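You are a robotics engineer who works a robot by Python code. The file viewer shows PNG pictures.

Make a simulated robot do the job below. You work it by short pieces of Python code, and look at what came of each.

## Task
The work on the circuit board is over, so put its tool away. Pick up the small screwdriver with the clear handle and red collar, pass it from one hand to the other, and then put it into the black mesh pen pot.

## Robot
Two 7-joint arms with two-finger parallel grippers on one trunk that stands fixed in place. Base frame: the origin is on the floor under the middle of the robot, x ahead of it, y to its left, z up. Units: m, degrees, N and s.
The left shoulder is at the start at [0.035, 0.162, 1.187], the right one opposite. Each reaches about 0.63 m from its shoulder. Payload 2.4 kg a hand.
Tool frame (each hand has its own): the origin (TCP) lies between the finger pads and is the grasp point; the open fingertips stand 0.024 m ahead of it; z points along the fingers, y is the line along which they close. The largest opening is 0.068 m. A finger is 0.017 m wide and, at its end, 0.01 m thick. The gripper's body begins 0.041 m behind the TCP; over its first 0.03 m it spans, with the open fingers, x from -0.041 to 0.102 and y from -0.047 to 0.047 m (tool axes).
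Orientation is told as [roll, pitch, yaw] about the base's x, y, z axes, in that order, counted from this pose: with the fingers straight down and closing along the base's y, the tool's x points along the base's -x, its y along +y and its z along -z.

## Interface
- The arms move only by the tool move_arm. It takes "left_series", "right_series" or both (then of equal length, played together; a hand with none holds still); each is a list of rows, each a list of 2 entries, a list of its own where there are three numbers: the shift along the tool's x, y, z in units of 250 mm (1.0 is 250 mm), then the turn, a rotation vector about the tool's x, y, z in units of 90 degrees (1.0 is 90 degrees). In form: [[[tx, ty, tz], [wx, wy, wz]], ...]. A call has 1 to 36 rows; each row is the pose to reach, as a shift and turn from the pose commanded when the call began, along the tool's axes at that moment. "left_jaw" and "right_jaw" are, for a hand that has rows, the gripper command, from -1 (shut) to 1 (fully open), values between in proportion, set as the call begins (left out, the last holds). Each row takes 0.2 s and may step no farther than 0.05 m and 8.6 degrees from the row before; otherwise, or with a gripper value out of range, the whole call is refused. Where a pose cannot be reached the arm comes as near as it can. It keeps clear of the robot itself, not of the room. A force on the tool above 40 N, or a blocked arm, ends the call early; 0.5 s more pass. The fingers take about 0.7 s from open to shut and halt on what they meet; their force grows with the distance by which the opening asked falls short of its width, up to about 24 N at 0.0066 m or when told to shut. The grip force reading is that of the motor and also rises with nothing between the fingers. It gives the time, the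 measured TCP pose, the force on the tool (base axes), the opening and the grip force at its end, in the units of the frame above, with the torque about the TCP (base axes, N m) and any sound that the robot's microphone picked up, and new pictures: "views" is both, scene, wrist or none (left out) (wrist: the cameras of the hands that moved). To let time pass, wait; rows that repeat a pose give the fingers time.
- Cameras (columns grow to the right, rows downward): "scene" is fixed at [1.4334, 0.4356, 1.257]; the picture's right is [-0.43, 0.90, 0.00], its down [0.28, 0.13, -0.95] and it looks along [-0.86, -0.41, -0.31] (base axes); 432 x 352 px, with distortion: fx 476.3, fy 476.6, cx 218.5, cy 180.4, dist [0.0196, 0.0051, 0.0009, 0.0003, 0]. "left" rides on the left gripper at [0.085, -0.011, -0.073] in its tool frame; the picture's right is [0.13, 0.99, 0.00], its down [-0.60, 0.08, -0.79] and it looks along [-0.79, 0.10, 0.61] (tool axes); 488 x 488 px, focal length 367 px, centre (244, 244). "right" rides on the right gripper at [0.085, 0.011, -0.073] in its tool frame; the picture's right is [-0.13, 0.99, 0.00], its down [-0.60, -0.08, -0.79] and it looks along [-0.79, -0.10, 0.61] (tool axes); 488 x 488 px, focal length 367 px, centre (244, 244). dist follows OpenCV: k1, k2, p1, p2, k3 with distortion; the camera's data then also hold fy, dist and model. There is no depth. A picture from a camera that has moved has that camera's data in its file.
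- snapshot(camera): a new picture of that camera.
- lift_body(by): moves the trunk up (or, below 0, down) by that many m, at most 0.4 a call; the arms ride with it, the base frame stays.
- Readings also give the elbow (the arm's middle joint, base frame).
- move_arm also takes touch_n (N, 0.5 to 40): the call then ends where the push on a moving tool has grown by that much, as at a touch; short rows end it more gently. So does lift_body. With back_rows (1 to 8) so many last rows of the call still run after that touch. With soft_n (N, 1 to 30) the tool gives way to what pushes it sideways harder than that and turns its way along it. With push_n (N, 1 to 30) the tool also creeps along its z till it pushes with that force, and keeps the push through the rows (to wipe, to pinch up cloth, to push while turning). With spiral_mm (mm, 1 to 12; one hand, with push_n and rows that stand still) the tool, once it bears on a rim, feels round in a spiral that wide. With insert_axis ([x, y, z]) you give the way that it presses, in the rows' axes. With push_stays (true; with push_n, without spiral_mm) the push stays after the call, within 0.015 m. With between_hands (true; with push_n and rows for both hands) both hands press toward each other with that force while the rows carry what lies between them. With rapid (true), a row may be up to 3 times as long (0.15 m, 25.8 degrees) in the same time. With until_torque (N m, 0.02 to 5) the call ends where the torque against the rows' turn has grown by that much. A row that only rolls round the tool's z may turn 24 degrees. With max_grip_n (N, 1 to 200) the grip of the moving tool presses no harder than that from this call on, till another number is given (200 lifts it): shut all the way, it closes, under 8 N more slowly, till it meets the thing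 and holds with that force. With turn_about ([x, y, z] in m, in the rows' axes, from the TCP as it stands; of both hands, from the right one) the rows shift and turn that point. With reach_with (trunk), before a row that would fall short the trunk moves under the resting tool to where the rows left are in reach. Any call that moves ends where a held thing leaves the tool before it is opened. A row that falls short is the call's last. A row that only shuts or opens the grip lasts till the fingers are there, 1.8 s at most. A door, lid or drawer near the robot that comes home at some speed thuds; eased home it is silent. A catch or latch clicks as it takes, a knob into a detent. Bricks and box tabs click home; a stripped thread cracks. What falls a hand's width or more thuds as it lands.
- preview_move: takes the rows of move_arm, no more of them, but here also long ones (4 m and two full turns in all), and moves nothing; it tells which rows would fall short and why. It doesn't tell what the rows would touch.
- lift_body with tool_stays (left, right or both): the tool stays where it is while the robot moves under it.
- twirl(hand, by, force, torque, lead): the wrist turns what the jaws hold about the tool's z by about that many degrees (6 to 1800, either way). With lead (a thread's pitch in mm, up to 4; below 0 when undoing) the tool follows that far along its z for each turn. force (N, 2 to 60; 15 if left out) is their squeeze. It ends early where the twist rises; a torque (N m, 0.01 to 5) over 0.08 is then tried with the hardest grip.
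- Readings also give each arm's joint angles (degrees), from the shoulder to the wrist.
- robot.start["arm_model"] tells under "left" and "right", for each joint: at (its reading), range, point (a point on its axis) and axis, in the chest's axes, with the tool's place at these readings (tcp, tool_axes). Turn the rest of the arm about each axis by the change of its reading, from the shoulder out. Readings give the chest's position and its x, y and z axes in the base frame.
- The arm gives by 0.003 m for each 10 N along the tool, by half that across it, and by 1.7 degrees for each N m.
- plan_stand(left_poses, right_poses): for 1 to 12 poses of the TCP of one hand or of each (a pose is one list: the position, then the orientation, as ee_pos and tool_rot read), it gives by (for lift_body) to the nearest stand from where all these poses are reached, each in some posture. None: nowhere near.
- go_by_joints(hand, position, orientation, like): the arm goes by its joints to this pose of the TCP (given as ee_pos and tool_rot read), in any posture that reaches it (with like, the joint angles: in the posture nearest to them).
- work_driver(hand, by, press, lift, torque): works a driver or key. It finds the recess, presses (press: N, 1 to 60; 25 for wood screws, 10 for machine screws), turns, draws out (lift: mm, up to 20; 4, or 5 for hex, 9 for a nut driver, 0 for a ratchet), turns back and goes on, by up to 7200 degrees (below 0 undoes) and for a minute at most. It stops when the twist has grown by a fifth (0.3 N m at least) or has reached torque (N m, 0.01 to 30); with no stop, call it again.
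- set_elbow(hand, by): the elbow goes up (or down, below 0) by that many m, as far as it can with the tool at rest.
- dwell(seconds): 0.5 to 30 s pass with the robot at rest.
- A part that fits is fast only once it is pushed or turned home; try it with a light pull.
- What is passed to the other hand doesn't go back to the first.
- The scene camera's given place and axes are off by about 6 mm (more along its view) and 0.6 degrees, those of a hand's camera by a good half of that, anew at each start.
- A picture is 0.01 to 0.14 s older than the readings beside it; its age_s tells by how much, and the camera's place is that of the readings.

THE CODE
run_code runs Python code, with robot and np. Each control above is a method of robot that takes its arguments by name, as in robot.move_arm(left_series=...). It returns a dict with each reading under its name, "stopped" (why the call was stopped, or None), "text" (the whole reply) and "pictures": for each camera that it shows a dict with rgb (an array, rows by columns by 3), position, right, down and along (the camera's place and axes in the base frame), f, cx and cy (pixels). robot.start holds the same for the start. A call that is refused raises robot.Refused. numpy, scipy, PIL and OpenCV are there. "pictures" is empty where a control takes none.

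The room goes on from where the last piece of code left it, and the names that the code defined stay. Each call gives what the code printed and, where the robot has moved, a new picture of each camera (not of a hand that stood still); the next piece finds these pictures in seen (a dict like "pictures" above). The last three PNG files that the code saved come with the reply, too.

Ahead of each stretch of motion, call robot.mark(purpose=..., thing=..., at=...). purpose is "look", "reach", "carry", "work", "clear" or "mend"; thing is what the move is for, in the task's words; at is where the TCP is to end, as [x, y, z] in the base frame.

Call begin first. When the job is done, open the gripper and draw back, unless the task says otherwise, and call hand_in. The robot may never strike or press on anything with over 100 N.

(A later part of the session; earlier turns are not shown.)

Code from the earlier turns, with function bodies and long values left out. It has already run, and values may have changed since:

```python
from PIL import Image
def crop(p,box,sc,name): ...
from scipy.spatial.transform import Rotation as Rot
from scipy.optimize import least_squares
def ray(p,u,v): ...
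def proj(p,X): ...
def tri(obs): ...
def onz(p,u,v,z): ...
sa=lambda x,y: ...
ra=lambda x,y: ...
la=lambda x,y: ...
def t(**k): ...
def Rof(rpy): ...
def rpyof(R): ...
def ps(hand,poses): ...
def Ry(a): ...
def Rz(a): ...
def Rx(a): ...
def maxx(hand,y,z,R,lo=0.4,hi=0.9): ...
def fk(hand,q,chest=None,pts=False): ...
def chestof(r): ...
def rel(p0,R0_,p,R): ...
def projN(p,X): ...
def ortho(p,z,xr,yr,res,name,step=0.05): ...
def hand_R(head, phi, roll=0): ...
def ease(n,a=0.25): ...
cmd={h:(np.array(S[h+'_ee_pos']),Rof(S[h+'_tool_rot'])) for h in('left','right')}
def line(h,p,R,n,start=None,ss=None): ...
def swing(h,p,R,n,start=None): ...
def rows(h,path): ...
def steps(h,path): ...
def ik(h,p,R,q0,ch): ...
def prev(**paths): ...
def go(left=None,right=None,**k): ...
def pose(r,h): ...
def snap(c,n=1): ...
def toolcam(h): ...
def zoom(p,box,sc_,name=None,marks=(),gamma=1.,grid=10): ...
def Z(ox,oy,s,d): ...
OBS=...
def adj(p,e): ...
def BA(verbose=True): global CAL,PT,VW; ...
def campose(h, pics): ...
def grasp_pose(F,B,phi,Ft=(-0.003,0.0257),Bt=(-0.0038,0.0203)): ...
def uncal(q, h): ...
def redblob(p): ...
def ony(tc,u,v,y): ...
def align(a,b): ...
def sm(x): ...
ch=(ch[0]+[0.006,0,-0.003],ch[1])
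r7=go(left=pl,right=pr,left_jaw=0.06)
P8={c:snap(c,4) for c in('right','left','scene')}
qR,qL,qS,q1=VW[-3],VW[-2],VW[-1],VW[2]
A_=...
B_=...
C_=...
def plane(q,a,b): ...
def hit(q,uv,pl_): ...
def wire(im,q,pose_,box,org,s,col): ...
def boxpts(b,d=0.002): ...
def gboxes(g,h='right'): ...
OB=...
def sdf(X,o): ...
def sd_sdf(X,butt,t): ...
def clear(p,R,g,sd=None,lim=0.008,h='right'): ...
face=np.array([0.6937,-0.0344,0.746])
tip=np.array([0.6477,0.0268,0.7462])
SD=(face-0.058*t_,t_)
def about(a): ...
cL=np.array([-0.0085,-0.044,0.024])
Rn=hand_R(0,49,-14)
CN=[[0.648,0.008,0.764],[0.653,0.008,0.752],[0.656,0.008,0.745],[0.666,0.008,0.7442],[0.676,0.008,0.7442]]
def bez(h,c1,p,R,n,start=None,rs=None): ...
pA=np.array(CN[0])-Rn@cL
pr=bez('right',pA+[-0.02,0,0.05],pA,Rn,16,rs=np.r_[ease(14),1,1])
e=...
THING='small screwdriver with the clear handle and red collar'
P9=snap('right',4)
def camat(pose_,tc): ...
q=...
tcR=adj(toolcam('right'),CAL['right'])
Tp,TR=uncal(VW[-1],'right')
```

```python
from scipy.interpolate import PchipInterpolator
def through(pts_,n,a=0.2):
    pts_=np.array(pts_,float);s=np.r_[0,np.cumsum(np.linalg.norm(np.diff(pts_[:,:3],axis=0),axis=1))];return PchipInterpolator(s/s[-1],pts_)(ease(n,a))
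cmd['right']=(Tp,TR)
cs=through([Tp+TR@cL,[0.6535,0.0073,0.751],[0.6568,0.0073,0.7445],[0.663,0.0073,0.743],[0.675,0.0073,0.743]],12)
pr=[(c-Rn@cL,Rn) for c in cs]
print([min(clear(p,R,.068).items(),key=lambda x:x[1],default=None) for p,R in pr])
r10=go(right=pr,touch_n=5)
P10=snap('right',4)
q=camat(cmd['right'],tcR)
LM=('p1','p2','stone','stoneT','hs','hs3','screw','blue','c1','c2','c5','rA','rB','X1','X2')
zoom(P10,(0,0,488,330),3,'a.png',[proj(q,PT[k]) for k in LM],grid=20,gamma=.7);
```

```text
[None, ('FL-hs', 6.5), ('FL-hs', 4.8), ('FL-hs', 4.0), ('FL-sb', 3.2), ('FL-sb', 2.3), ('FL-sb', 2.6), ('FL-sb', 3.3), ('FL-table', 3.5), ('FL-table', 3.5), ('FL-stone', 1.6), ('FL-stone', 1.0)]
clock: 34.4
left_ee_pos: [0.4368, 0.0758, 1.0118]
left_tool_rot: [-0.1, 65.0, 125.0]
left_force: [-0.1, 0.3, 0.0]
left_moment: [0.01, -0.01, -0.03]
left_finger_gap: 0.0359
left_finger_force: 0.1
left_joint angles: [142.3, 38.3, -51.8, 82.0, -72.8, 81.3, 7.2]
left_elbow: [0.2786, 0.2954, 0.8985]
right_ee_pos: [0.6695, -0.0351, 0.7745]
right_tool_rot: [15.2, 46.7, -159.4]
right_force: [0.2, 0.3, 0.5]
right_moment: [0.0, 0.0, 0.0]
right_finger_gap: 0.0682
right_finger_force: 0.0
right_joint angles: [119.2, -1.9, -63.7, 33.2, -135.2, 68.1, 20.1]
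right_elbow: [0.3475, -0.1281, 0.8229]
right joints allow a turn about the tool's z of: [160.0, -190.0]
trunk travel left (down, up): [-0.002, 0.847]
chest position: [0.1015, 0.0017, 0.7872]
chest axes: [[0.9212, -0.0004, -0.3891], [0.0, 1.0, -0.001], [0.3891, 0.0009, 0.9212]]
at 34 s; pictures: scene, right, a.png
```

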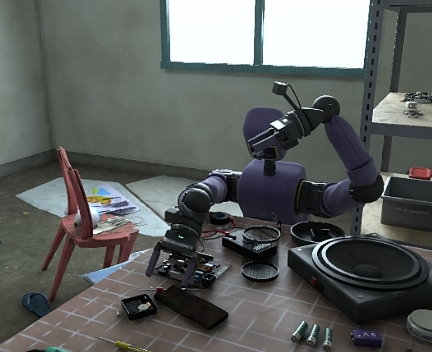

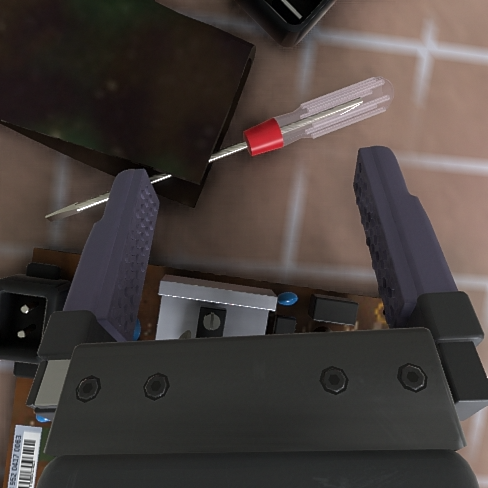

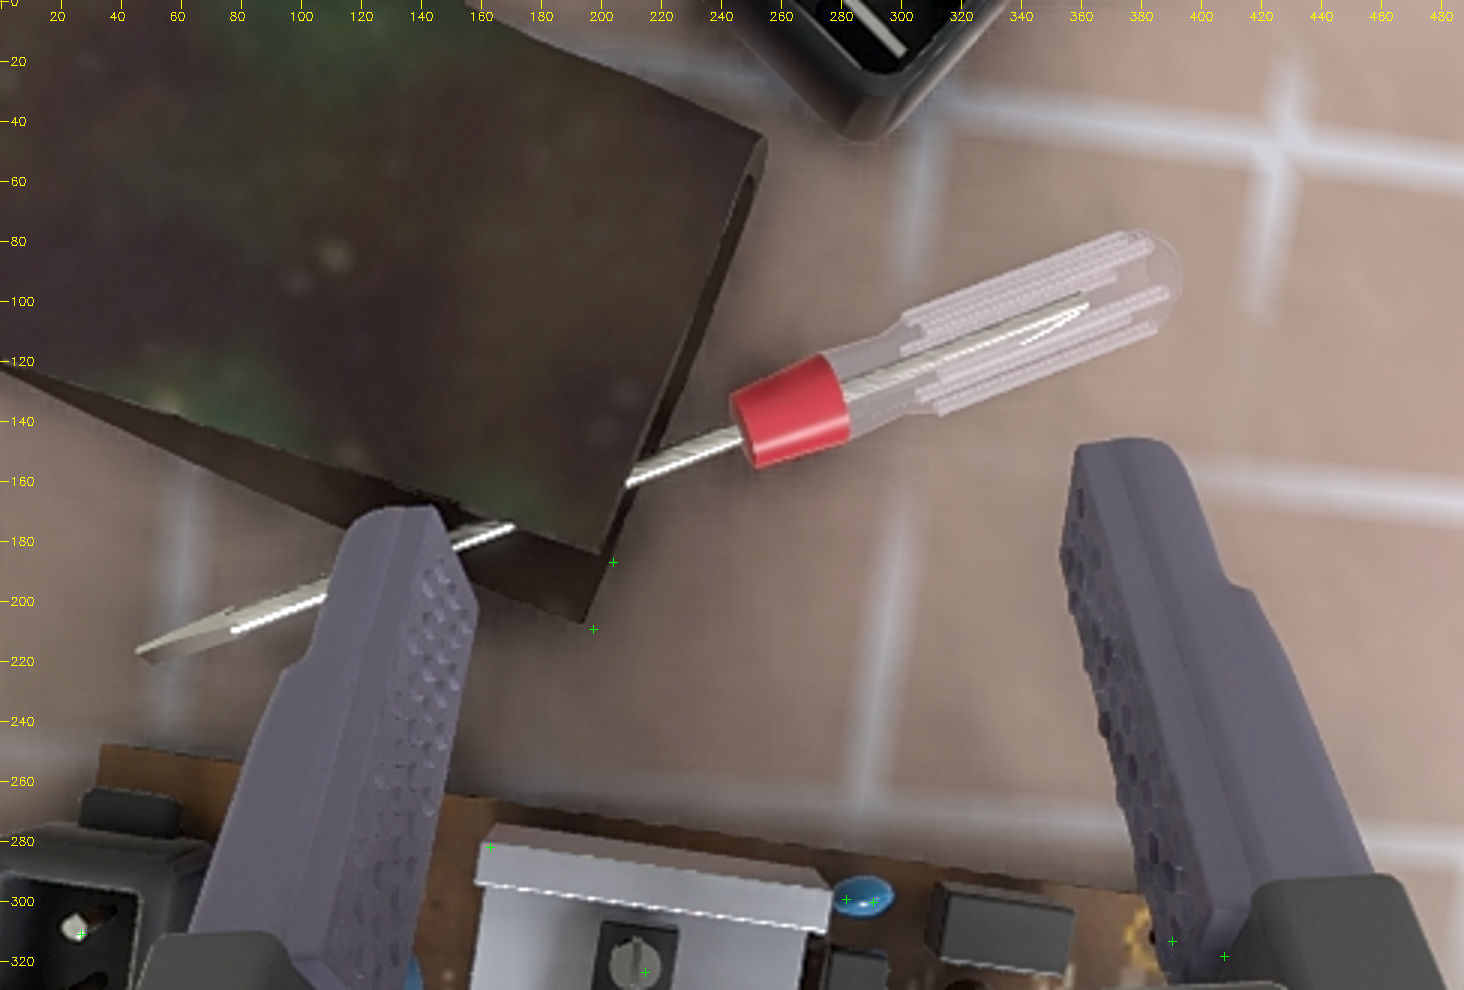

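```python
def pnp(pose_,d,tc):
    p,R=pose_;ks=list(d)
    def f(x):
        q=camat((p+x[:3],Rot.from_rotvec(x[3:]).as_matrix()@R),tc)
        return np.r_[(np.stack(projN(q,np.array([PT[k] for k in ks])),1)-np.array([d[k] for k in ks])).ravel()/0.6,x/np.array([.002]*3+[.005]*3)]
    s=least_squares(f,np.zeros(6),x_scale=.001,loss='soft_l1');print('pnp',s.x[:3],np.degrees(s.x[3:]),np.abs(s.fun).max())
    return p+s.x[:3],Rot.from_rotvec(s.x[3:]).as_matrix()@R
PT['X3']=onz(VW[-1],1232/3-.5,40/3-.5,0.74)
T10=pnp(cmd['right'],Z(0,0,3,dict(p2=(73,927),stone=(584,624),stoneT=(601,553),hs2=(474,882),screw=(635,962),blue=(862,896),X3=(1277,150))),tcR)
q10=camat(T10,tcR)
for k,uv in Z(0,0,3,dict(tip=(145,657),face=(745,432),inner=(1084,300))).items(): print(k,onz(q10,*uv,0.7456))
print(T10[0]+T10[1]@cL)
ortho(q10,0.7456,(0.62,0.8),(-0.13,0.08),0.0002,'a.png',0.02)
ortho(VW[1],0.75,(0.62,0.82),(-0.08,0.18),0.00025,'b.png',0.02)
ortho(VW[3],0.75,(0.62,0.82),(-0.08,0.18),0.00025,'c.png',0.02)
```

```text
pnp [-0.0007 -0.0011  0.0016] [-0.4847 -0.3529  0.0103] 2.6388872784803636
tip [0.6665 0.0358 0.7456]
face [ 0.7004 -0.0339  0.7456]
inner [ 0.7214 -0.0757  0.7456]
[0.6745 0.0059 0.7443]
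Traceback (most recent call last):
  File "code33", line 14, in <module>
    ortho(q10,0.7456,(0.62,0.8),(-0.13,0.08),0.0002,'a.png',0.02)
    ~~~~~^^^^^^^^^^^^^^^^^^^^^^^^^^^^^^^^^^^^^^^^^^^^^^^^^^^^^^^^
  File "code7", line 13, in ortho
    im=cv2.remap(np.ascontiguousarray(p['rgb']),u.astype('f'),v.astype('f'),cv2.INTER_CUBIC)
                                      ~^^^^^^^
KeyError: 'rgb'
at 34 s; pictures: none, as the robot has not moved
```

```python
q10['rgb']=(255*(P10['rgb']/255.)**.65).astype('uint8')
ortho(q10,0.7456,(0.62,0.8),(-0.13,0.08),0.0002,'a.png',0.02)
g=lambda q:dict(q,rgb=(255*(q['rgb']/255.)**.6).astype('uint8'))
ortho(g(VW[1]),0.748,(0.62,0.82),(-0.08,0.18),0.00025,'b.png',0.02)
ortho(g(VW[4]),0.748,(0.62,0.82),(-0.08,0.18),0.00025,'c.png',0.02)
```

```text
at 34 s; pictures: a.png, b.png, c.png
```

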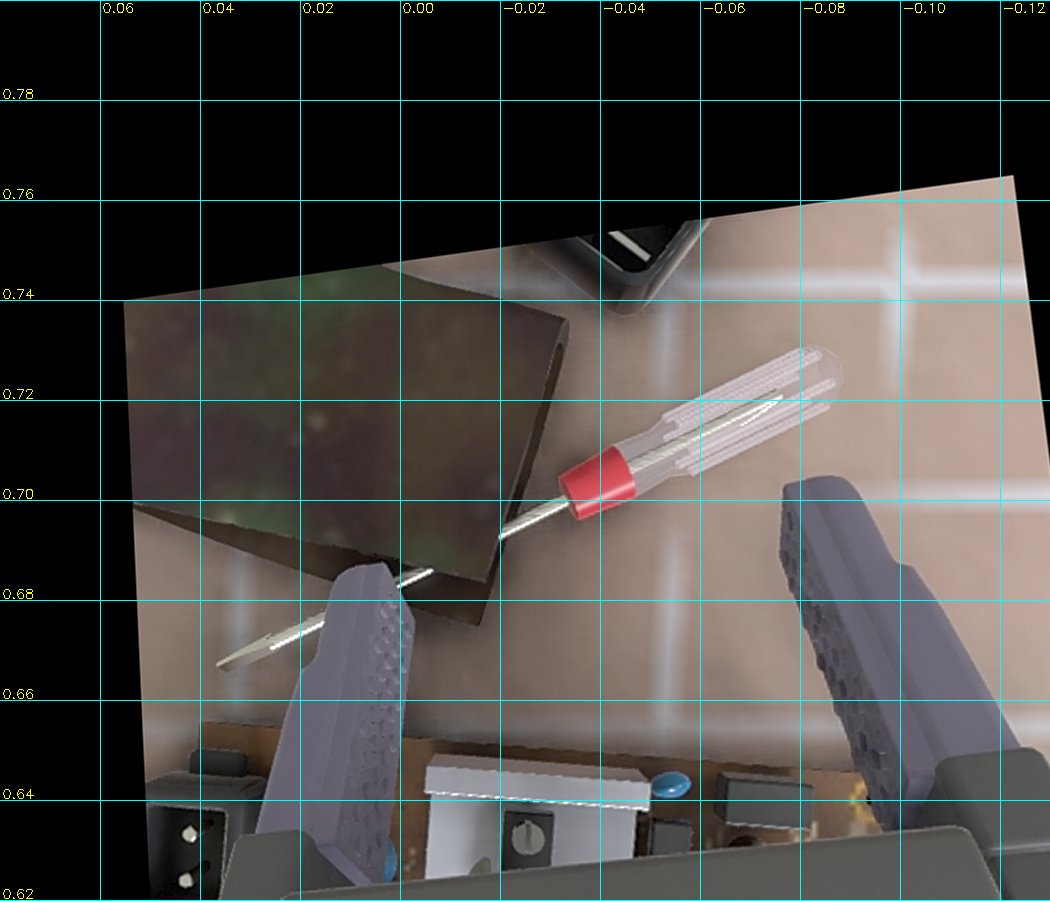

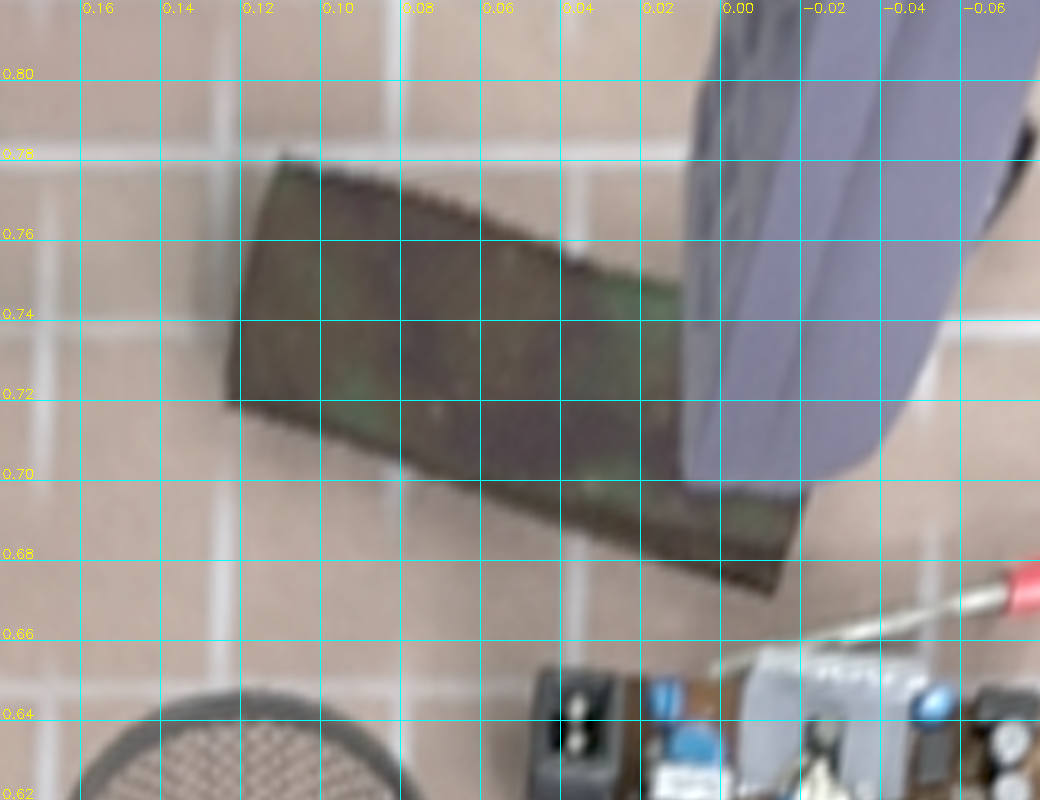

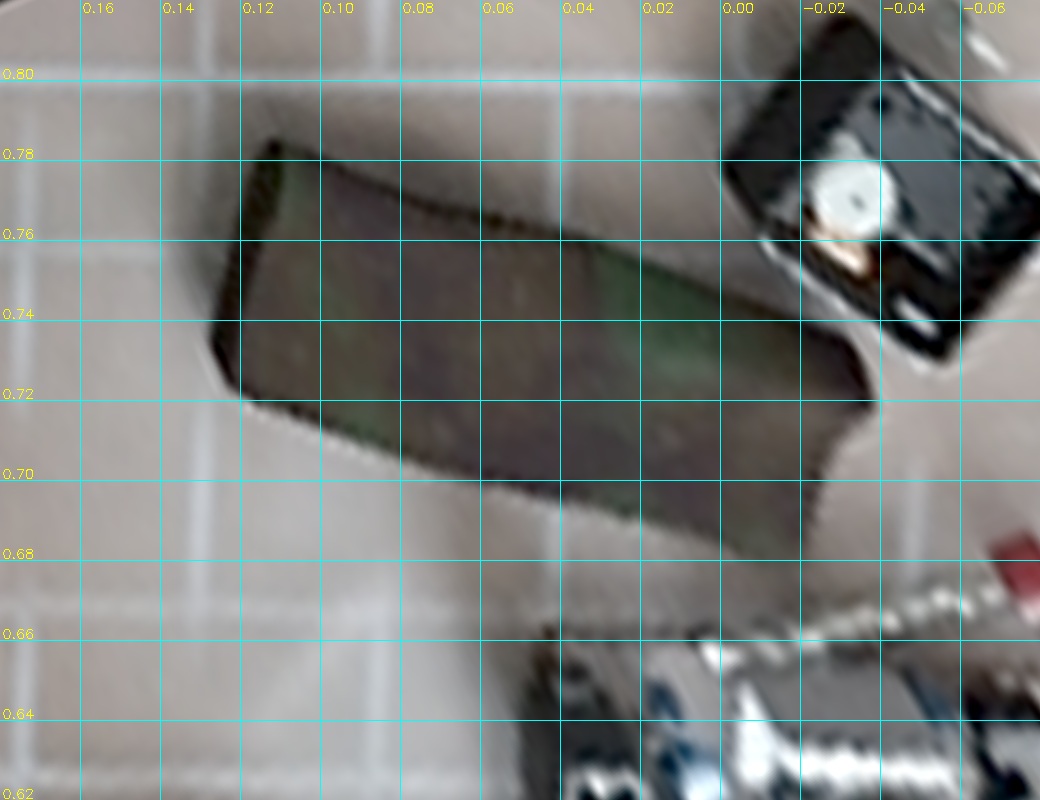

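```python
OB['stone']=(.7245,.05,.0285,.073,-17.5,.742)
face=onz(q10,745/3-.5,432/3-.5,0.7456);tip=onz(q10,145/3-.5,657/3-.5,0.7456);t_=(tip-face)/np.linalg.norm(tip-face);SD=(face-0.058*t_,t_)
cI=np.array([-0.0085,-0.034,0.024]);SH=np.array([0.119,-0.162,0.779])
print(np.linalg.norm(T10[0]-0.166*T10[1][:,2]-SH),'at elbow 33.2 -> .4556')
for u in(5,12):
  for phi,roll in((52,-6),(54,-6),(54,-10),(56,-10),(56,-14),(58,-14)):
    R=hand_R(u,phi,roll);p=np.array([0.7025,-0.026,0.7445])-R@cI
    print(u,phi,roll,round(np.linalg.norm(p-0.166*R[:,2]-SH),4),clear(p,R,.068,SD))
```

```text
0.4546455875007224 at elbow 33.2 -> .4556
5 52 -6 0.463 {'FL-stone': 1.7, 'FL-table': 4.2, 'FL-SD': 1.0, 'FR-SD': 7.7, 'body-hs': 7.2, 'body-caps': 6.4}
5 54 -6 0.4578 {'FL-stone': 1.7, 'FL-table': 4.2, 'FL-SD': 0.8, 'body-hs': 6.4, 'body-caps': 4.2, 'body-blk': 6.1, 'body-blue': 7.9}
5 54 -10 0.4595 {'FL-stone': 1.1, 'FL-table': 3.6, 'FL-SD': 0.8, 'body-hs': 7.6, 'body-caps': 6.0, 'body-blk': 7.5}
5 56 -10 0.4545 {'FL-stone': 1.1, 'FL-table': 3.6, 'FL-SD': 0.7, 'body-hs': 6.8, 'body-caps': 4.0, 'body-blk': 5.1, 'body-blue': 6.7}
5 56 -14 0.4561 {'FL-stone': 0.5, 'FL-table': 3.0, 'FL-SD': 0.3, 'body-caps': 5.7, 'body-blk': 6.4, 'body-blue': 7.1}
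5 58 -14 0.4512 {'FL-stone': 0.4, 'FL-table': 2.9, 'FL-SD': 0.1, 'body-hs': 7.5, 'body-caps': 3.4, 'body-blk': 4.0, 'body-blue': 5.5}
12 52 -6 0.4663 {'FL-stone': 1.7, 'FL-table': 4.2, 'FL-SD': 0.9, 'FR-SD': 2.8, 'body-caps': 7.6, 'body-blk': 7.7}
12 54 -6 0.4611 {'FL-stone': 1.7, 'FL-table': 4.2, 'FL-SD': 0.7, 'FR-SD': 2.9, 'body-caps': 5.1, 'body-blk': 5.3, 'body-blue': 7.0}
12 54 -10 0.4627 {'FL-stone': 1.1, 'FL-table': 3.6, 'FL-SD': 0.4, 'FR-SD': 3.6, 'body-caps': 6.4, 'body-blk': 6.2}
12 56 -10 0.4576 {'FL-stone': 1.1, 'FL-table': 3.6, 'FL-SD': 0.2, 'FR-SD': 3.8, 'body-caps': 4.2, 'body-blk': 3.8, 'body-blue': 7.1}
12 56 -14 0.4591 {'FL-stone': 0.5, 'FL-table': 3.0, 'FL-SD': -0.5, 'FR-SD': 6.2, 'body-caps': 5.8, 'body-blk': 5.1}
12 58 -14 0.4542 {'FL-stone': 0.4, 'FL-table': 2.9, 'FL-SD': -0.7, 'FR-SD': 6.5, 'body-caps': 3.2, 'body-blk': 2.7, 'body-blue': 7.9}
at 34 s; pictures: none, as the robot has not moved
```

```python
cmd['right']=T10
def angs(R):
    z=R[:,2];u=np.degrees(np.arctan2(z[1],z[0]));phi=np.degrees(np.arccos(-z[2]));return [u,phi,Rot.from_matrix(hand_R(u,phi).T@R).as_rotvec(degrees=True)[2]]
def cpath(ref,way,n,h='right',a=0.15):
    p,R=cmd[h];W=through([list(p+R@ref)+angs(R)]+way,n,a)
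    return [(w[:3]-hand_R(*w[3:])@ref,hand_R(*w[3:])) for w in W]
print(T10[0]+T10[1]@cI,angs(T10[1]))
pr=cpath(cI,[[0.681,-0.012,0.7515,1,51,-12],[0.699,-0.023,0.7525,3,55.5,-10],[0.704,-0.025,0.7485,3,56.5,-10],[0.7025,-0.026,0.7445,3,56,-10],[0.690,-0.037,0.7447,3,52,-9],[0.678,-0.051,0.745,3,49,-8]],22)
for p,R in pr: print(p+R@cI,round(np.linalg.norm(p-0.166*R[:,2]-SH),4),clear(p,R,.068,SD,0.005))
print(prev(right=pr))
```

```text
[ 0.676  -0.0038  0.7462] [np.float64(-0.4074004524862999), np.float64(49.35461312365121), np.float64(-14.638912723149152)]
[ 0.6763 -0.0043  0.7466] 0.4544 {'FL-stone': 4.7, 'FL-SD': 2.1}
[ 0.6769 -0.0058  0.7478] 0.4539 {'FL-SD': 3.1}
[ 0.6783 -0.0083  0.7497] 0.4532 {'FL-SD': 4.3}
[ 0.6804 -0.0113  0.7513] 0.4525 {'FL-SD': 5.0}
[ 0.683  -0.0139  0.7518] 0.452 {'FL-SD': 4.4}
[ 0.6864 -0.0164  0.7521] 0.4519 {'FL-SD': 3.7}
[ 0.6902 -0.0186  0.7523] 0.4523 {'FL-SD': 3.6}
[ 0.6942 -0.0207  0.7524] 0.453 {'FL-SD': 4.6}
[ 0.6979 -0.0225  0.7525] 0.4539 {}
[ 0.7017 -0.0239  0.7515] 0.455 {}
[ 0.704  -0.0251  0.7482] 0.4552 {'FL-stone': 4.8, 'FL-SD': 4.7}
[ 0.7024 -0.026   0.7445] 0.4541 {'FL-stone': 1.1, 'FL-table': 3.6, 'FL-SD': 0.6, 'body-caps': 3.5}
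[ 0.7    -0.028   0.7445] 0.4533 {'FL-stone': 1.1, 'FL-table': 3.6, 'FL-SD': -1.1, 'body-caps': 3.4}
[ 0.6966 -0.0308  0.7446] 0.4522 {'FL-stone': 3.8, 'FL-table': 3.7, 'FL-SD': -1.4, 'body-caps': 4.3}
[ 0.6931 -0.034   0.7446] 0.451 {'FL-table': 3.9, 'FL-SD': -0.1}
[ 0.6898 -0.0372  0.7447] 0.4497 {'FL-table': 4.0, 'FL-SD': 2.5}
[ 0.687  -0.0402  0.7448] 0.4484 {'FL-table': 4.1, 'FL-SD': 4.8}
[ 0.6842 -0.0433  0.7448] 0.4471 {'FL-table': 4.2}
[ 0.6815 -0.0465  0.7449] 0.4457 {'FL-table': 4.3}
[ 0.6795 -0.049   0.745 ] 0.4446 {'FL-table': 4.4}
[ 0.6784 -0.0505  0.745 ] 0.4439 {'FL-table': 4.4}
[ 0.678 -0.051  0.745] 0.4436 {'FL-table': 4.4}
every row is in reach
at 34 s; pictures: scene
```

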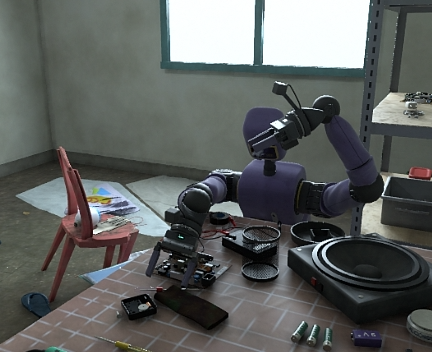

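```python
pr=cpath(cI,[[0.681,-0.012,0.7515,1,51,-12],[0.699,-0.023,0.7525,3,55,-10],[0.7045,-0.025,0.7485,3,56,-10],[0.703,-0.026,0.7445,3,55.3,-10],[0.690,-0.037,0.7447,3,51.5,-9],[0.678,-0.051,0.745,3,48.5,-8]],20)
robot.mark(purpose='mend',thing=THING,at=[float(x) for x in pr[-1][0]])
r11=go(right=pr,touch_n=7)
P11=snap('right',4)
LM=LM+('X3',)
q=camat(cmd['right'],tcR)
zoom(P11,(0,0,488,330),3,'a.png',[proj(q,PT[k]) for k in LM],grid=20,gamma=.7);
```

```text
clock: 39.4
left_ee_pos: [0.4367, 0.0757, 1.0119]
left_tool_rot: [-0.2, 65.0, 125.0]
left_force: [-0.6, 0.0, -0.1]
left_moment: [-0.01, 0.02, -0.02]
left_finger_gap: 0.0359
left_finger_force: 0.0
left_joint angles: [142.3, 38.4, -51.8, 82.0, -72.8, 81.3, 7.2]
left_elbow: [0.2779, 0.294, 0.8976]
right_ee_pos: [0.673, -0.0834, 0.7681]
right_tool_rot: [7.7, 47.5, -165.7]
right_force: [-0.9, 0.0, 0.7]
right_moment: [0.03, 0.03, -0.01]
right_finger_gap: 0.0681
right_finger_force: 0.0
right_joint angles: [115.9, 9.2, -61.1, 43.3, -131.5, 68.7, 20.0]
right_elbow: [0.3513, -0.179, 0.81]
right joints allow a turn about the tool's z of: [160.0, -190.0]
trunk travel left (down, up): [-0.002, 0.847]
chest position: [0.1013, 0.0015, 0.7873]
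chest axes: [[0.9213, -0.0003, -0.3888], [0.0, 1.0, -0.0007], [0.3888, 0.0007, 0.9213]]
at 39 s; pictures: scene, right, a.png
```

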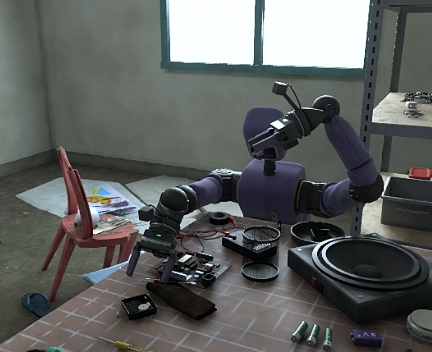

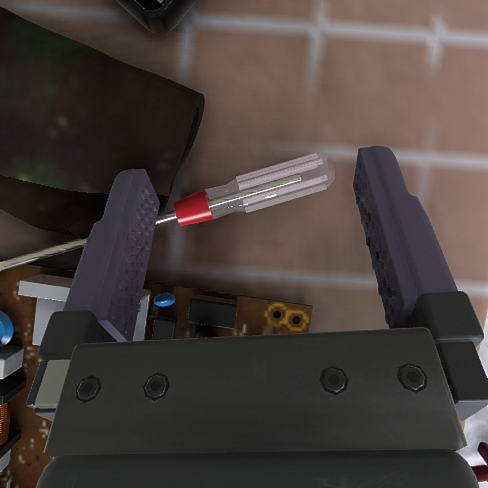

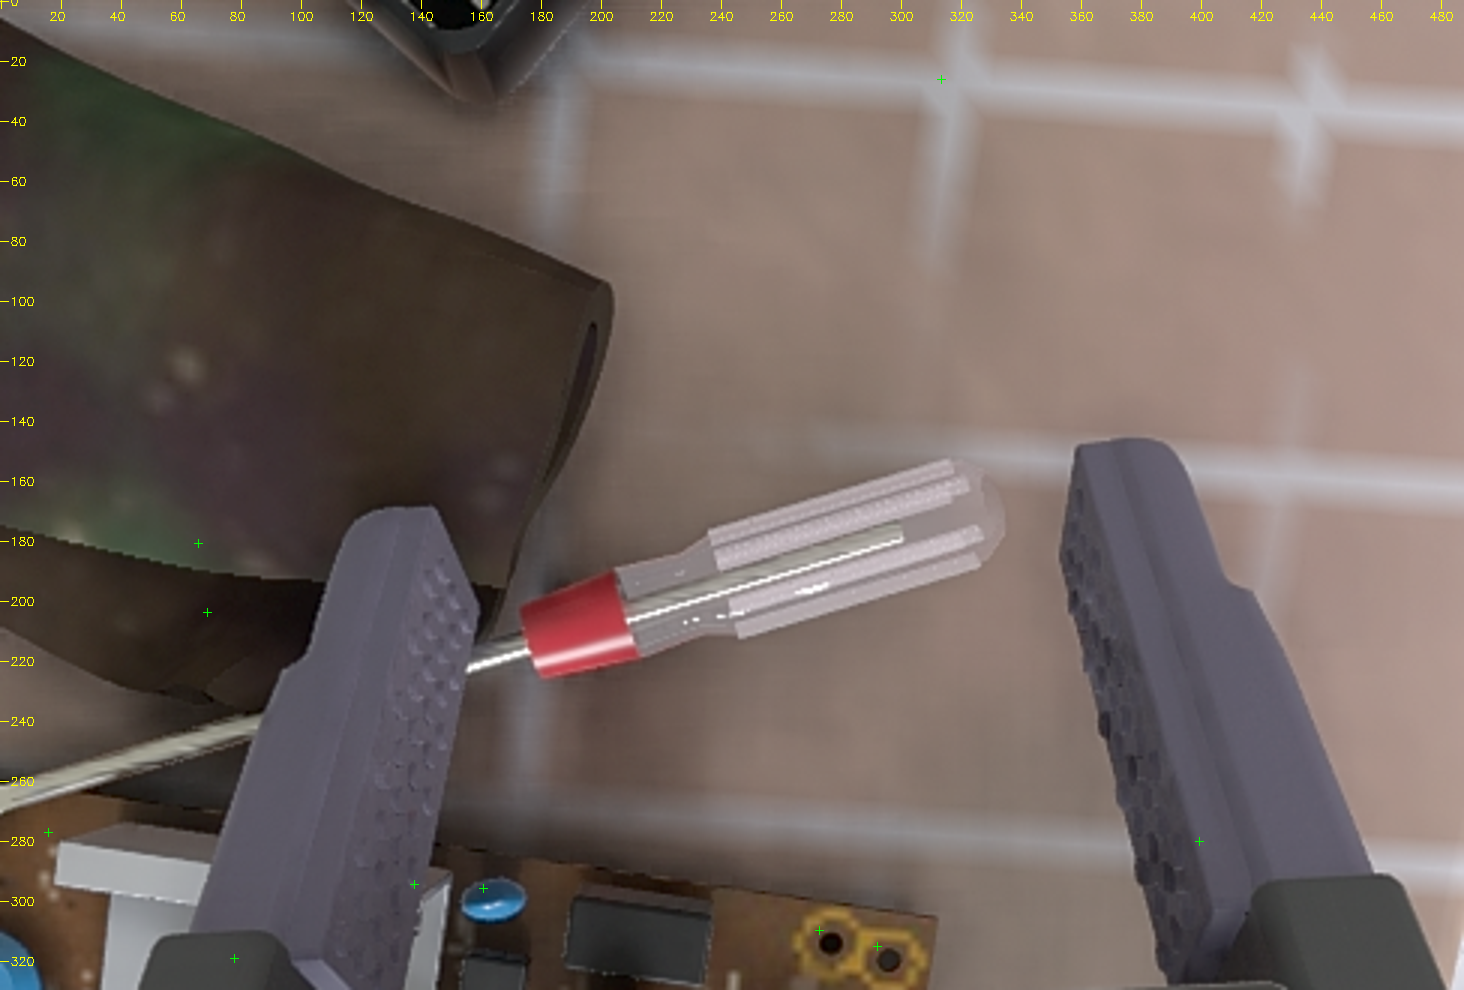

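```python
T11=pnp(cmd['right'],Z(0,0,3,dict(hs2=(54,886),hs3=(58,843),blue=(492,899),X3=(955,89),rA=(888,959),rB=(830,942),fl=(938,917))),tcR)
q11=camat(T11,tcR);q11['rgb']=P11['rgb']
for k,uv in Z(0,0,3,dict(sh=(0,797),face=(531,643),inner=(902,533))).items(): print(k,onz(q11,*uv,0.7456))
print('rag corners',onz(q11,505/3,588/3,0.7485),PT['stoneT'],onz(q11,610/3,282/3,0.755),PT['stone2'])
print(T11[0]+T11[1]@cI)
P11s=snap('scene',4);P11l=snap('left',4)
qs=dict(VW[8],rgb=P11s['rgb']);ql=dict(VW[7],rgb=P11l['rgb'])
ortho(g(q11),0.7456,(0.62,0.8),(-0.17,0.04),0.0002,'a.png',0.02)
ortho(g(qs),0.748,(0.62,0.82),(-0.12,0.18),0.00025,'b.png',0.02)
Image.fromarray(np.hstack([zoom(x,(0,0,190,170),4,gamma=.7,grid=20) for x in(P8['left'],P11l)])).save('c.png')
```

```text
pnp [ 0.0012  0.0014 -0.0008] [ 0.1157 -0.0703  0.1249] 5.8210166469691185
sh [0.6518 0.008  0.7456]
face [ 0.6751 -0.0556  0.7456]
inner [ 0.6914 -0.0995  0.7456]
rag corners [ 0.6812 -0.0528  0.7485] [ 0.683  -0.0176  0.7485] [ 0.7152 -0.0638  0.755 ] [ 0.7306 -0.032   0.755 ]
[ 0.6792 -0.0495  0.7443]
at 39 s; pictures: a.png, b.png, c.png
```

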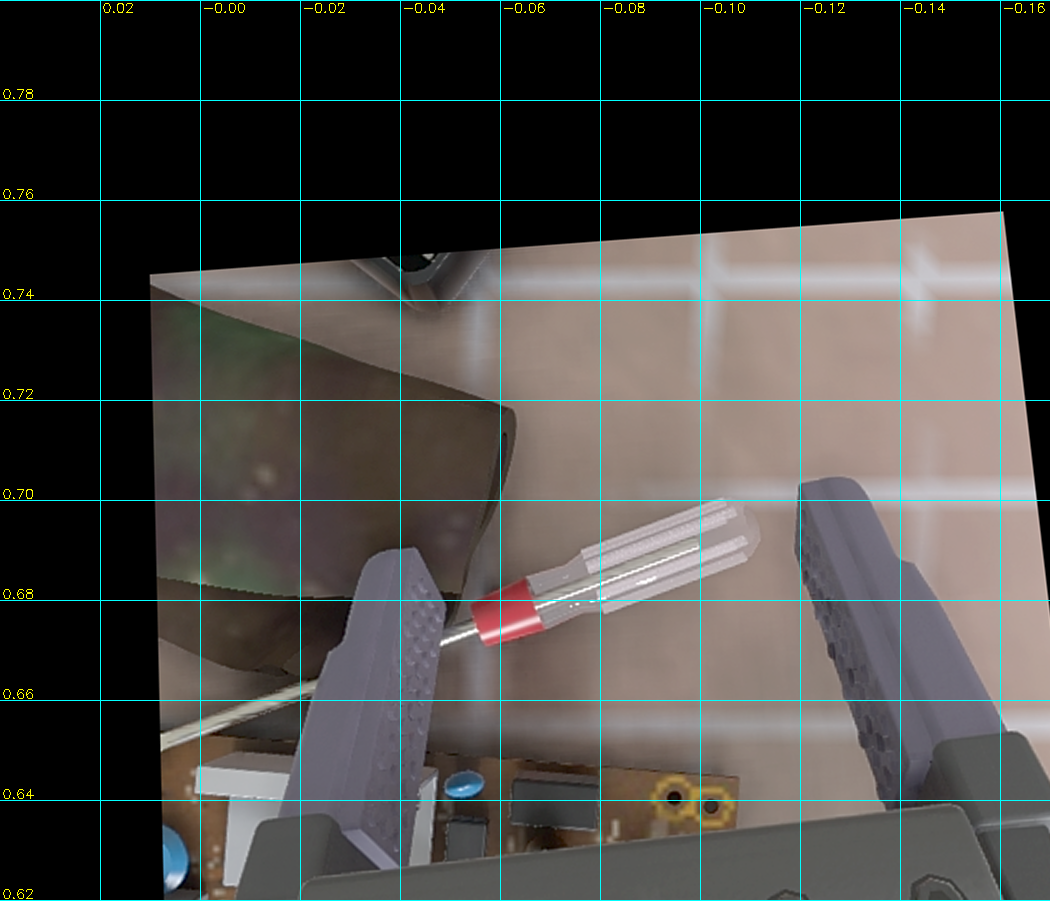

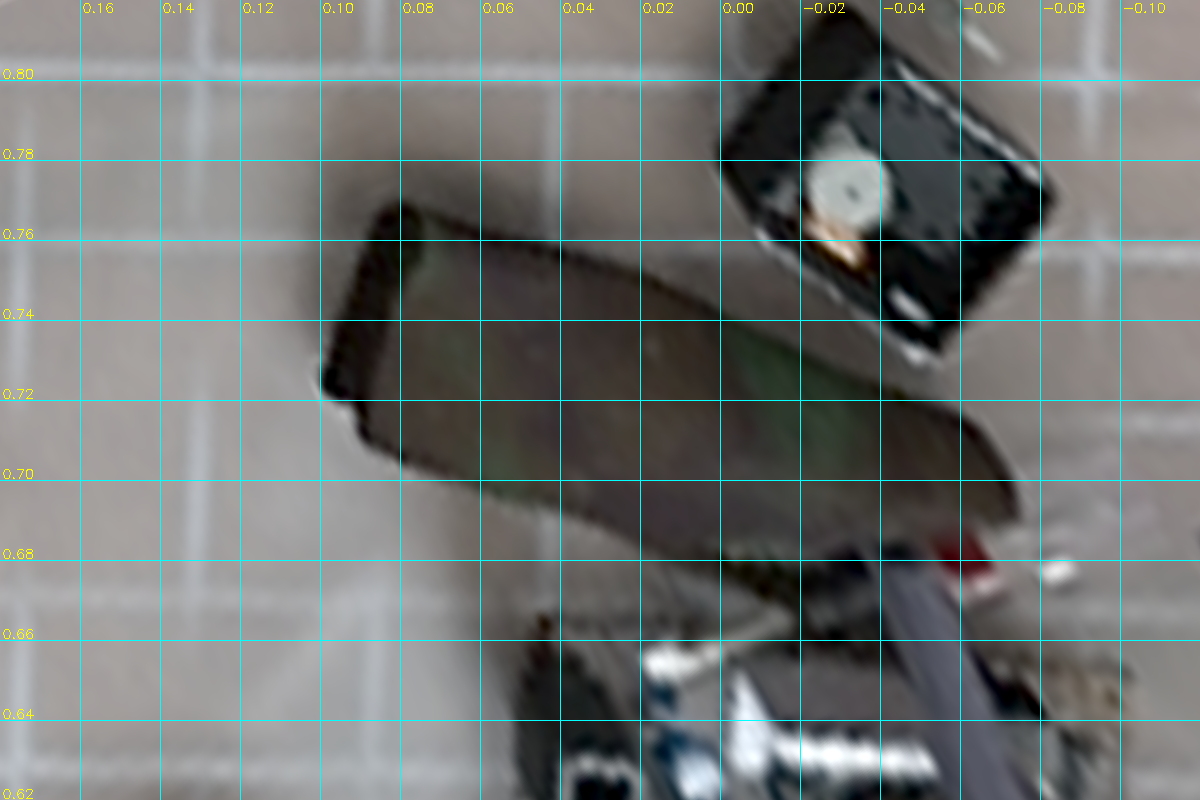

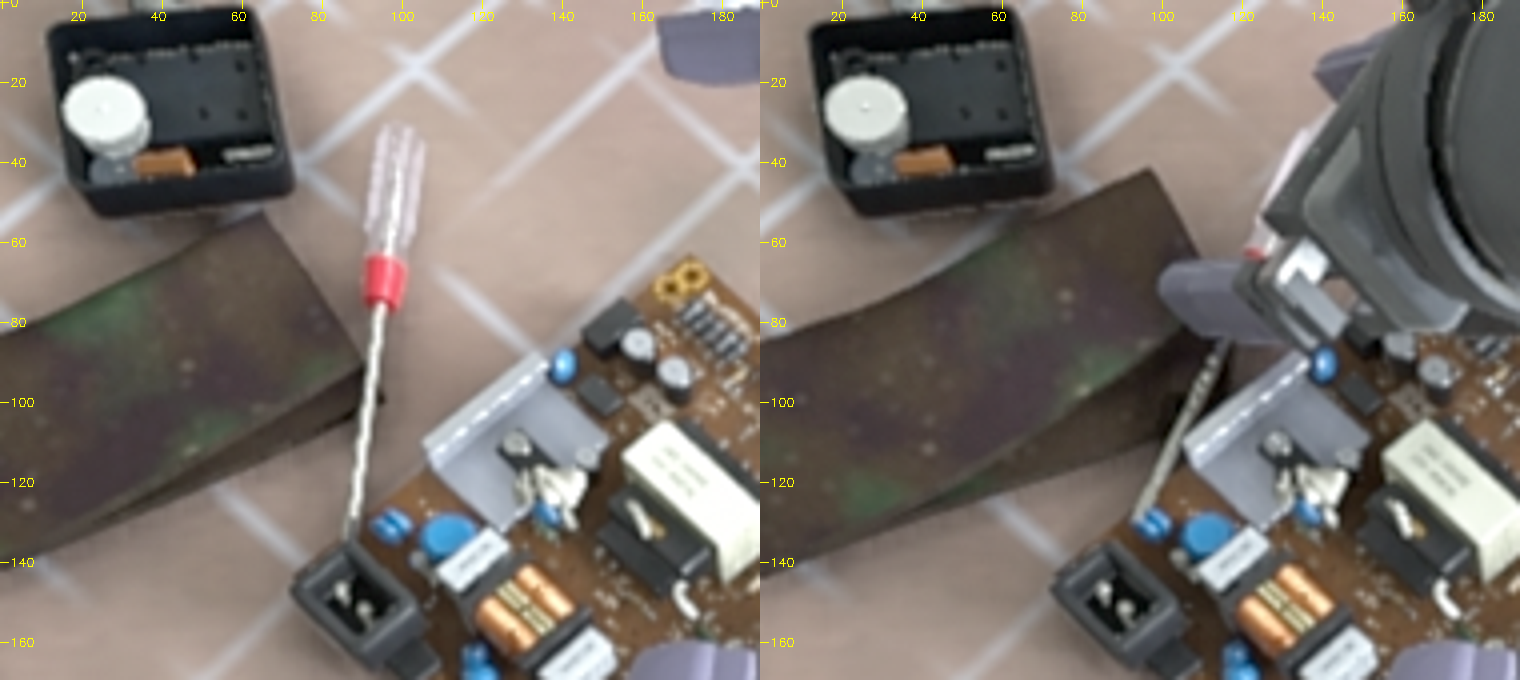

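```python
cmd['right']=T11
face=onz(q11,531/3-.5,643/3-.5,0.7456);inn=onz(q11,902/3-.5,533/3-.5,0.7456);t_=(face-inn)/np.linalg.norm(face-inn);SD=(face-0.058*t_,t_)
print(angs(T11[1]))
pr=cpath(cI,[[0.6845,-0.038,0.7445,3,49.5,-9.5],[0.6925,-0.021,0.7447,3,51.5,-11],[0.6935,-0.019,0.750,3,52.5,-11],[0.690,-0.025,0.760,3,52.5,-10],[0.683,-0.047,0.760,3,50,-8]],16)
for p,R in pr: print(p+R@cI,round(np.linalg.norm(p-0.166*R[:,2]-SH),4),clear(p,R,.068,SD,0.005))
worst=min(v for p,R in pr for k,v in clear(p,R,.068,SD,0.02).items() if k.startswith('body'));print(worst)
if worst>2 and prev(right=pr)=='every row is in reach':
    robot.mark(purpose='mend',thing='folded rag',at=[float(x) for x in pr[-1][0]])
    r12=go(right=pr,touch_n=7)
    P12=snap('right',4);P12s=snap('scene',4)
    q=camat(cmd['right'],tcR)
    zoom(P12,(0,0,488,330),3,'a.png',[proj(q,PT[k]) for k in LM+('stone2',)],grid=20,gamma=.7)
    ortho(g(dict(VW[8],rgb=P12s['rgb'])),0.748,(0.62,0.82),(-0.12,0.18),0.00025,'b.png',0.02)
```

```text
[np.float64(3.223639405517634), np.float64(48.576455483883635), np.float64(-7.850924247029087)]
[ 0.6797 -0.0485  0.7443] 0.4465 {'FL-table': 3.7, 'FL-SD': 2.0, 'FR-SD': 4.0}
[ 0.681  -0.0455  0.7444] 0.448 {'FL-table': 3.7, 'FL-SD': 3.6, 'FR-SD': 1.3}
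[ 0.6832 -0.0408  0.7445] 0.4501 {'FL-table': 3.7, 'FR-SD': 0.3}
[ 0.6855 -0.0359  0.7445] 0.4523 {'FL-table': 3.7, 'FR-SD': 1.7}
[ 0.6881 -0.0303  0.7446] 0.4547 {'FL-table': 3.7, 'FR-SD': 4.9}
[ 0.6905 -0.0251  0.7446] 0.4569 {'FL-stone': 1.2, 'FL-table': 3.7}
[ 0.6924 -0.0213  0.7447] 0.4578 {'FL-stone': 1.2, 'FL-table': 3.7}
[ 0.6935 -0.0191  0.749 ] 0.4575 {}
[ 0.6928 -0.0201  0.7545] 0.4575 {}
[ 0.6908 -0.0234  0.7593] 0.4558 {}
[ 0.6892 -0.0269  0.76  ] 0.4536 {}
[ 0.6876 -0.0311  0.76  ] 0.4519 {}
[ 0.686  -0.0361  0.76  ] 0.4508 {}
[ 0.6844 -0.0417  0.76  ] 0.4501 {}
[ 0.6833 -0.0456  0.76  ] 0.4499 {}
[ 0.683 -0.047  0.76 ] 0.4498 {}
8.6
clock: 43.2
left_ee_pos: [0.4368, 0.0757, 1.0118]
left_tool_rot: [-0.1, 65.0, 125.0]
left_force: [0.8, 0.5, -0.1]
left_moment: [-0.01, 0.02, 0.02]
left_finger_gap: 0.0359
left_finger_force: 0.1
left_joint angles: [142.3, 38.4, -51.8, 82.0, -72.8, 81.3, 7.2]
left_elbow: [0.2779, 0.294, 0.8976]
right_ee_pos: [0.6758, -0.0793, 0.7842]
right_tool_rot: [8.6, 48.8, -165.3]
right_force: [0.4, 0.3, 0.4]
right_moment: [0.0, 0.02, -0.02]
right_finger_gap: 0.0682
right_finger_force: 0.1
right_joint angles: [118.3, 7.5, -61.5, 40.2, -131.2, 67.9, 19.2]
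right_elbow: [0.3504, -0.1662, 0.8191]
right joints allow a turn about the tool's z of: [160.0, -190.0]
trunk travel left (down, up): [-0.002, 0.847]
chest position: [0.1015, 0.0015, 0.7872]
chest axes: [[0.9212, -0.0003, -0.3891], [0.0, 1.0, -0.0007], [0.3891, 0.0007, 0.9212]]
at 43 s; pictures: scene, right, a.png, b.png
```

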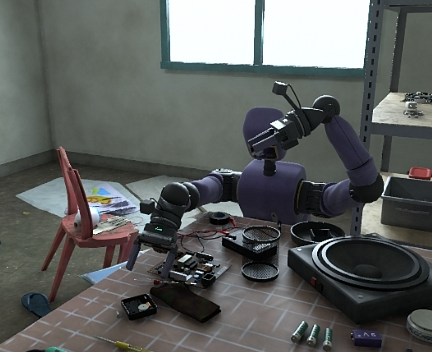

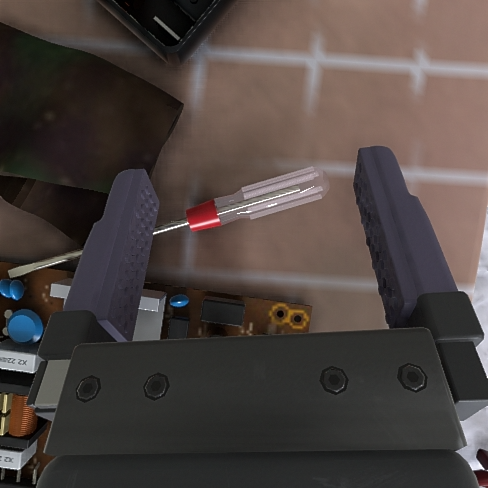

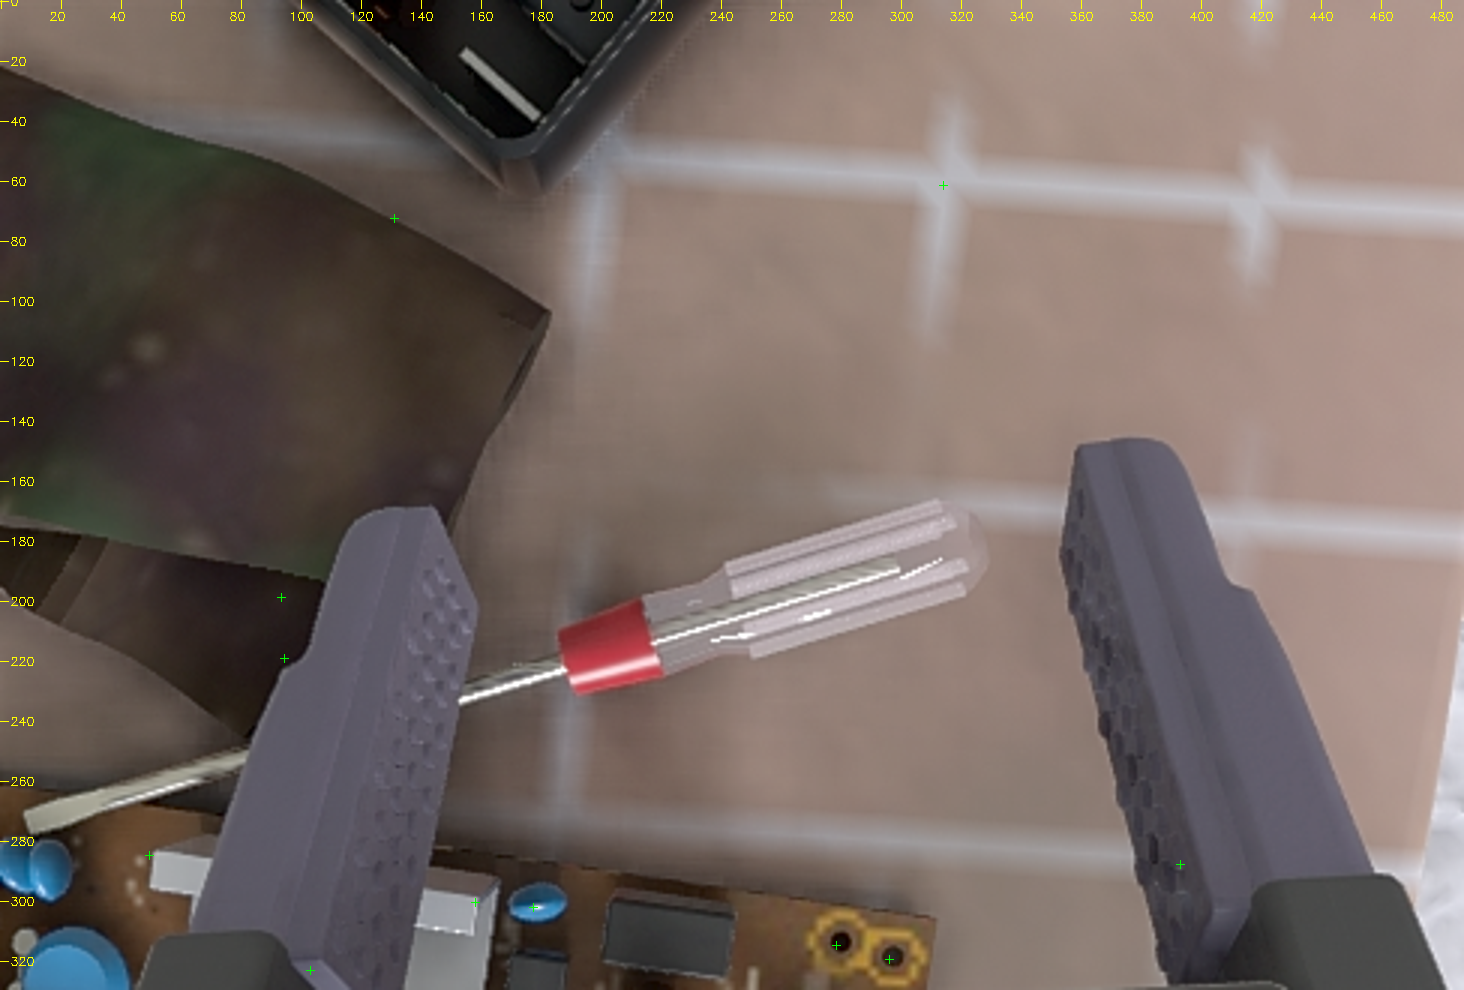

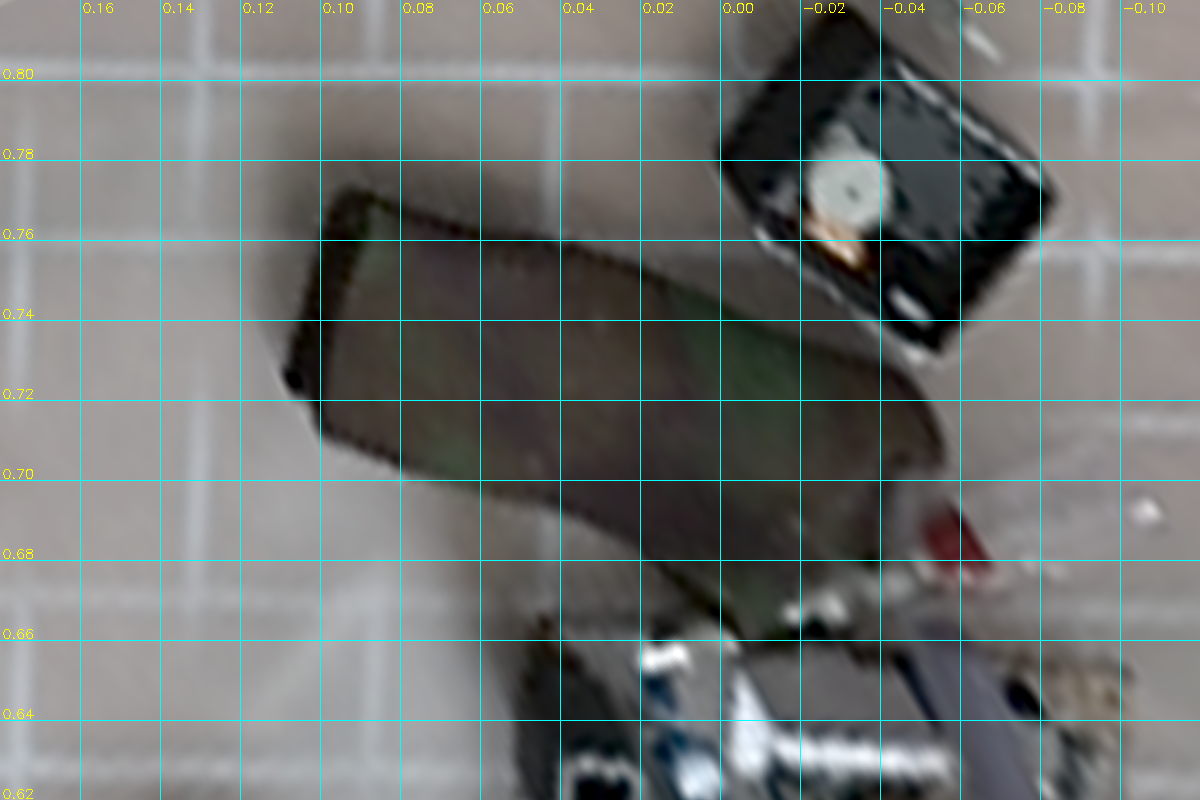

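```python
T12=pnp(cmd['right'],Z(0,0,3,dict(hs2=(149,888),hs3=(153,849),blue=(537,902),X3=(947,183),rA=(893,957),rB=(841,942),hs=(478,897))),tcR)
q12=camat(T12,tcR);q12['rgb']=P12['rgb']
def sdfrom(q,a,b,z=0.7456):
    f=onz(q,*a,z);i=onz(q,*b,z);t=(f-i)/np.linalg.norm(f-i);print('face',f,'butt',f-0.058*t,'tip',f+0.077*t,'a',np.degrees(np.arctan2(t[1],t[0])),np.linalg.norm(f-i));return f-0.058*t,t
d=Z(0,0,3,dict(f=(568,662),i=(899,568)));SD=sdfrom(q12,d['f'],d['i']);print(onz(q12,9,274,.7456),T12[0]+T12[1]@cI)
print('rag corner',onz(q12,183,104,0.755),PT['stone2'])
P12l=snap('left',4);ql=adj(P12l,CAL['left'])
ortho(g(ql),0.744,(0.62,0.76),(-0.12,0.06),0.0002,'a.png',0.02)
```

```text
pnp [-0.0007  0.0004 -0.    ] [ 0.0606 -0.1574  0.087 ] 0.6861808286097926
face [ 0.6763 -0.055   0.7456] butt [ 0.6959 -0.1096  0.7456] tip [0.6503 0.0175 0.7456] a 109.73385843208082 0.046713546674589
[0.6494 0.0168 0.7456] [ 0.6823 -0.0465  0.76  ]
rag corner [ 0.7197 -0.0514  0.755 ] [ 0.7306 -0.032   0.755 ]
at 43 s; pictures: a.png
```

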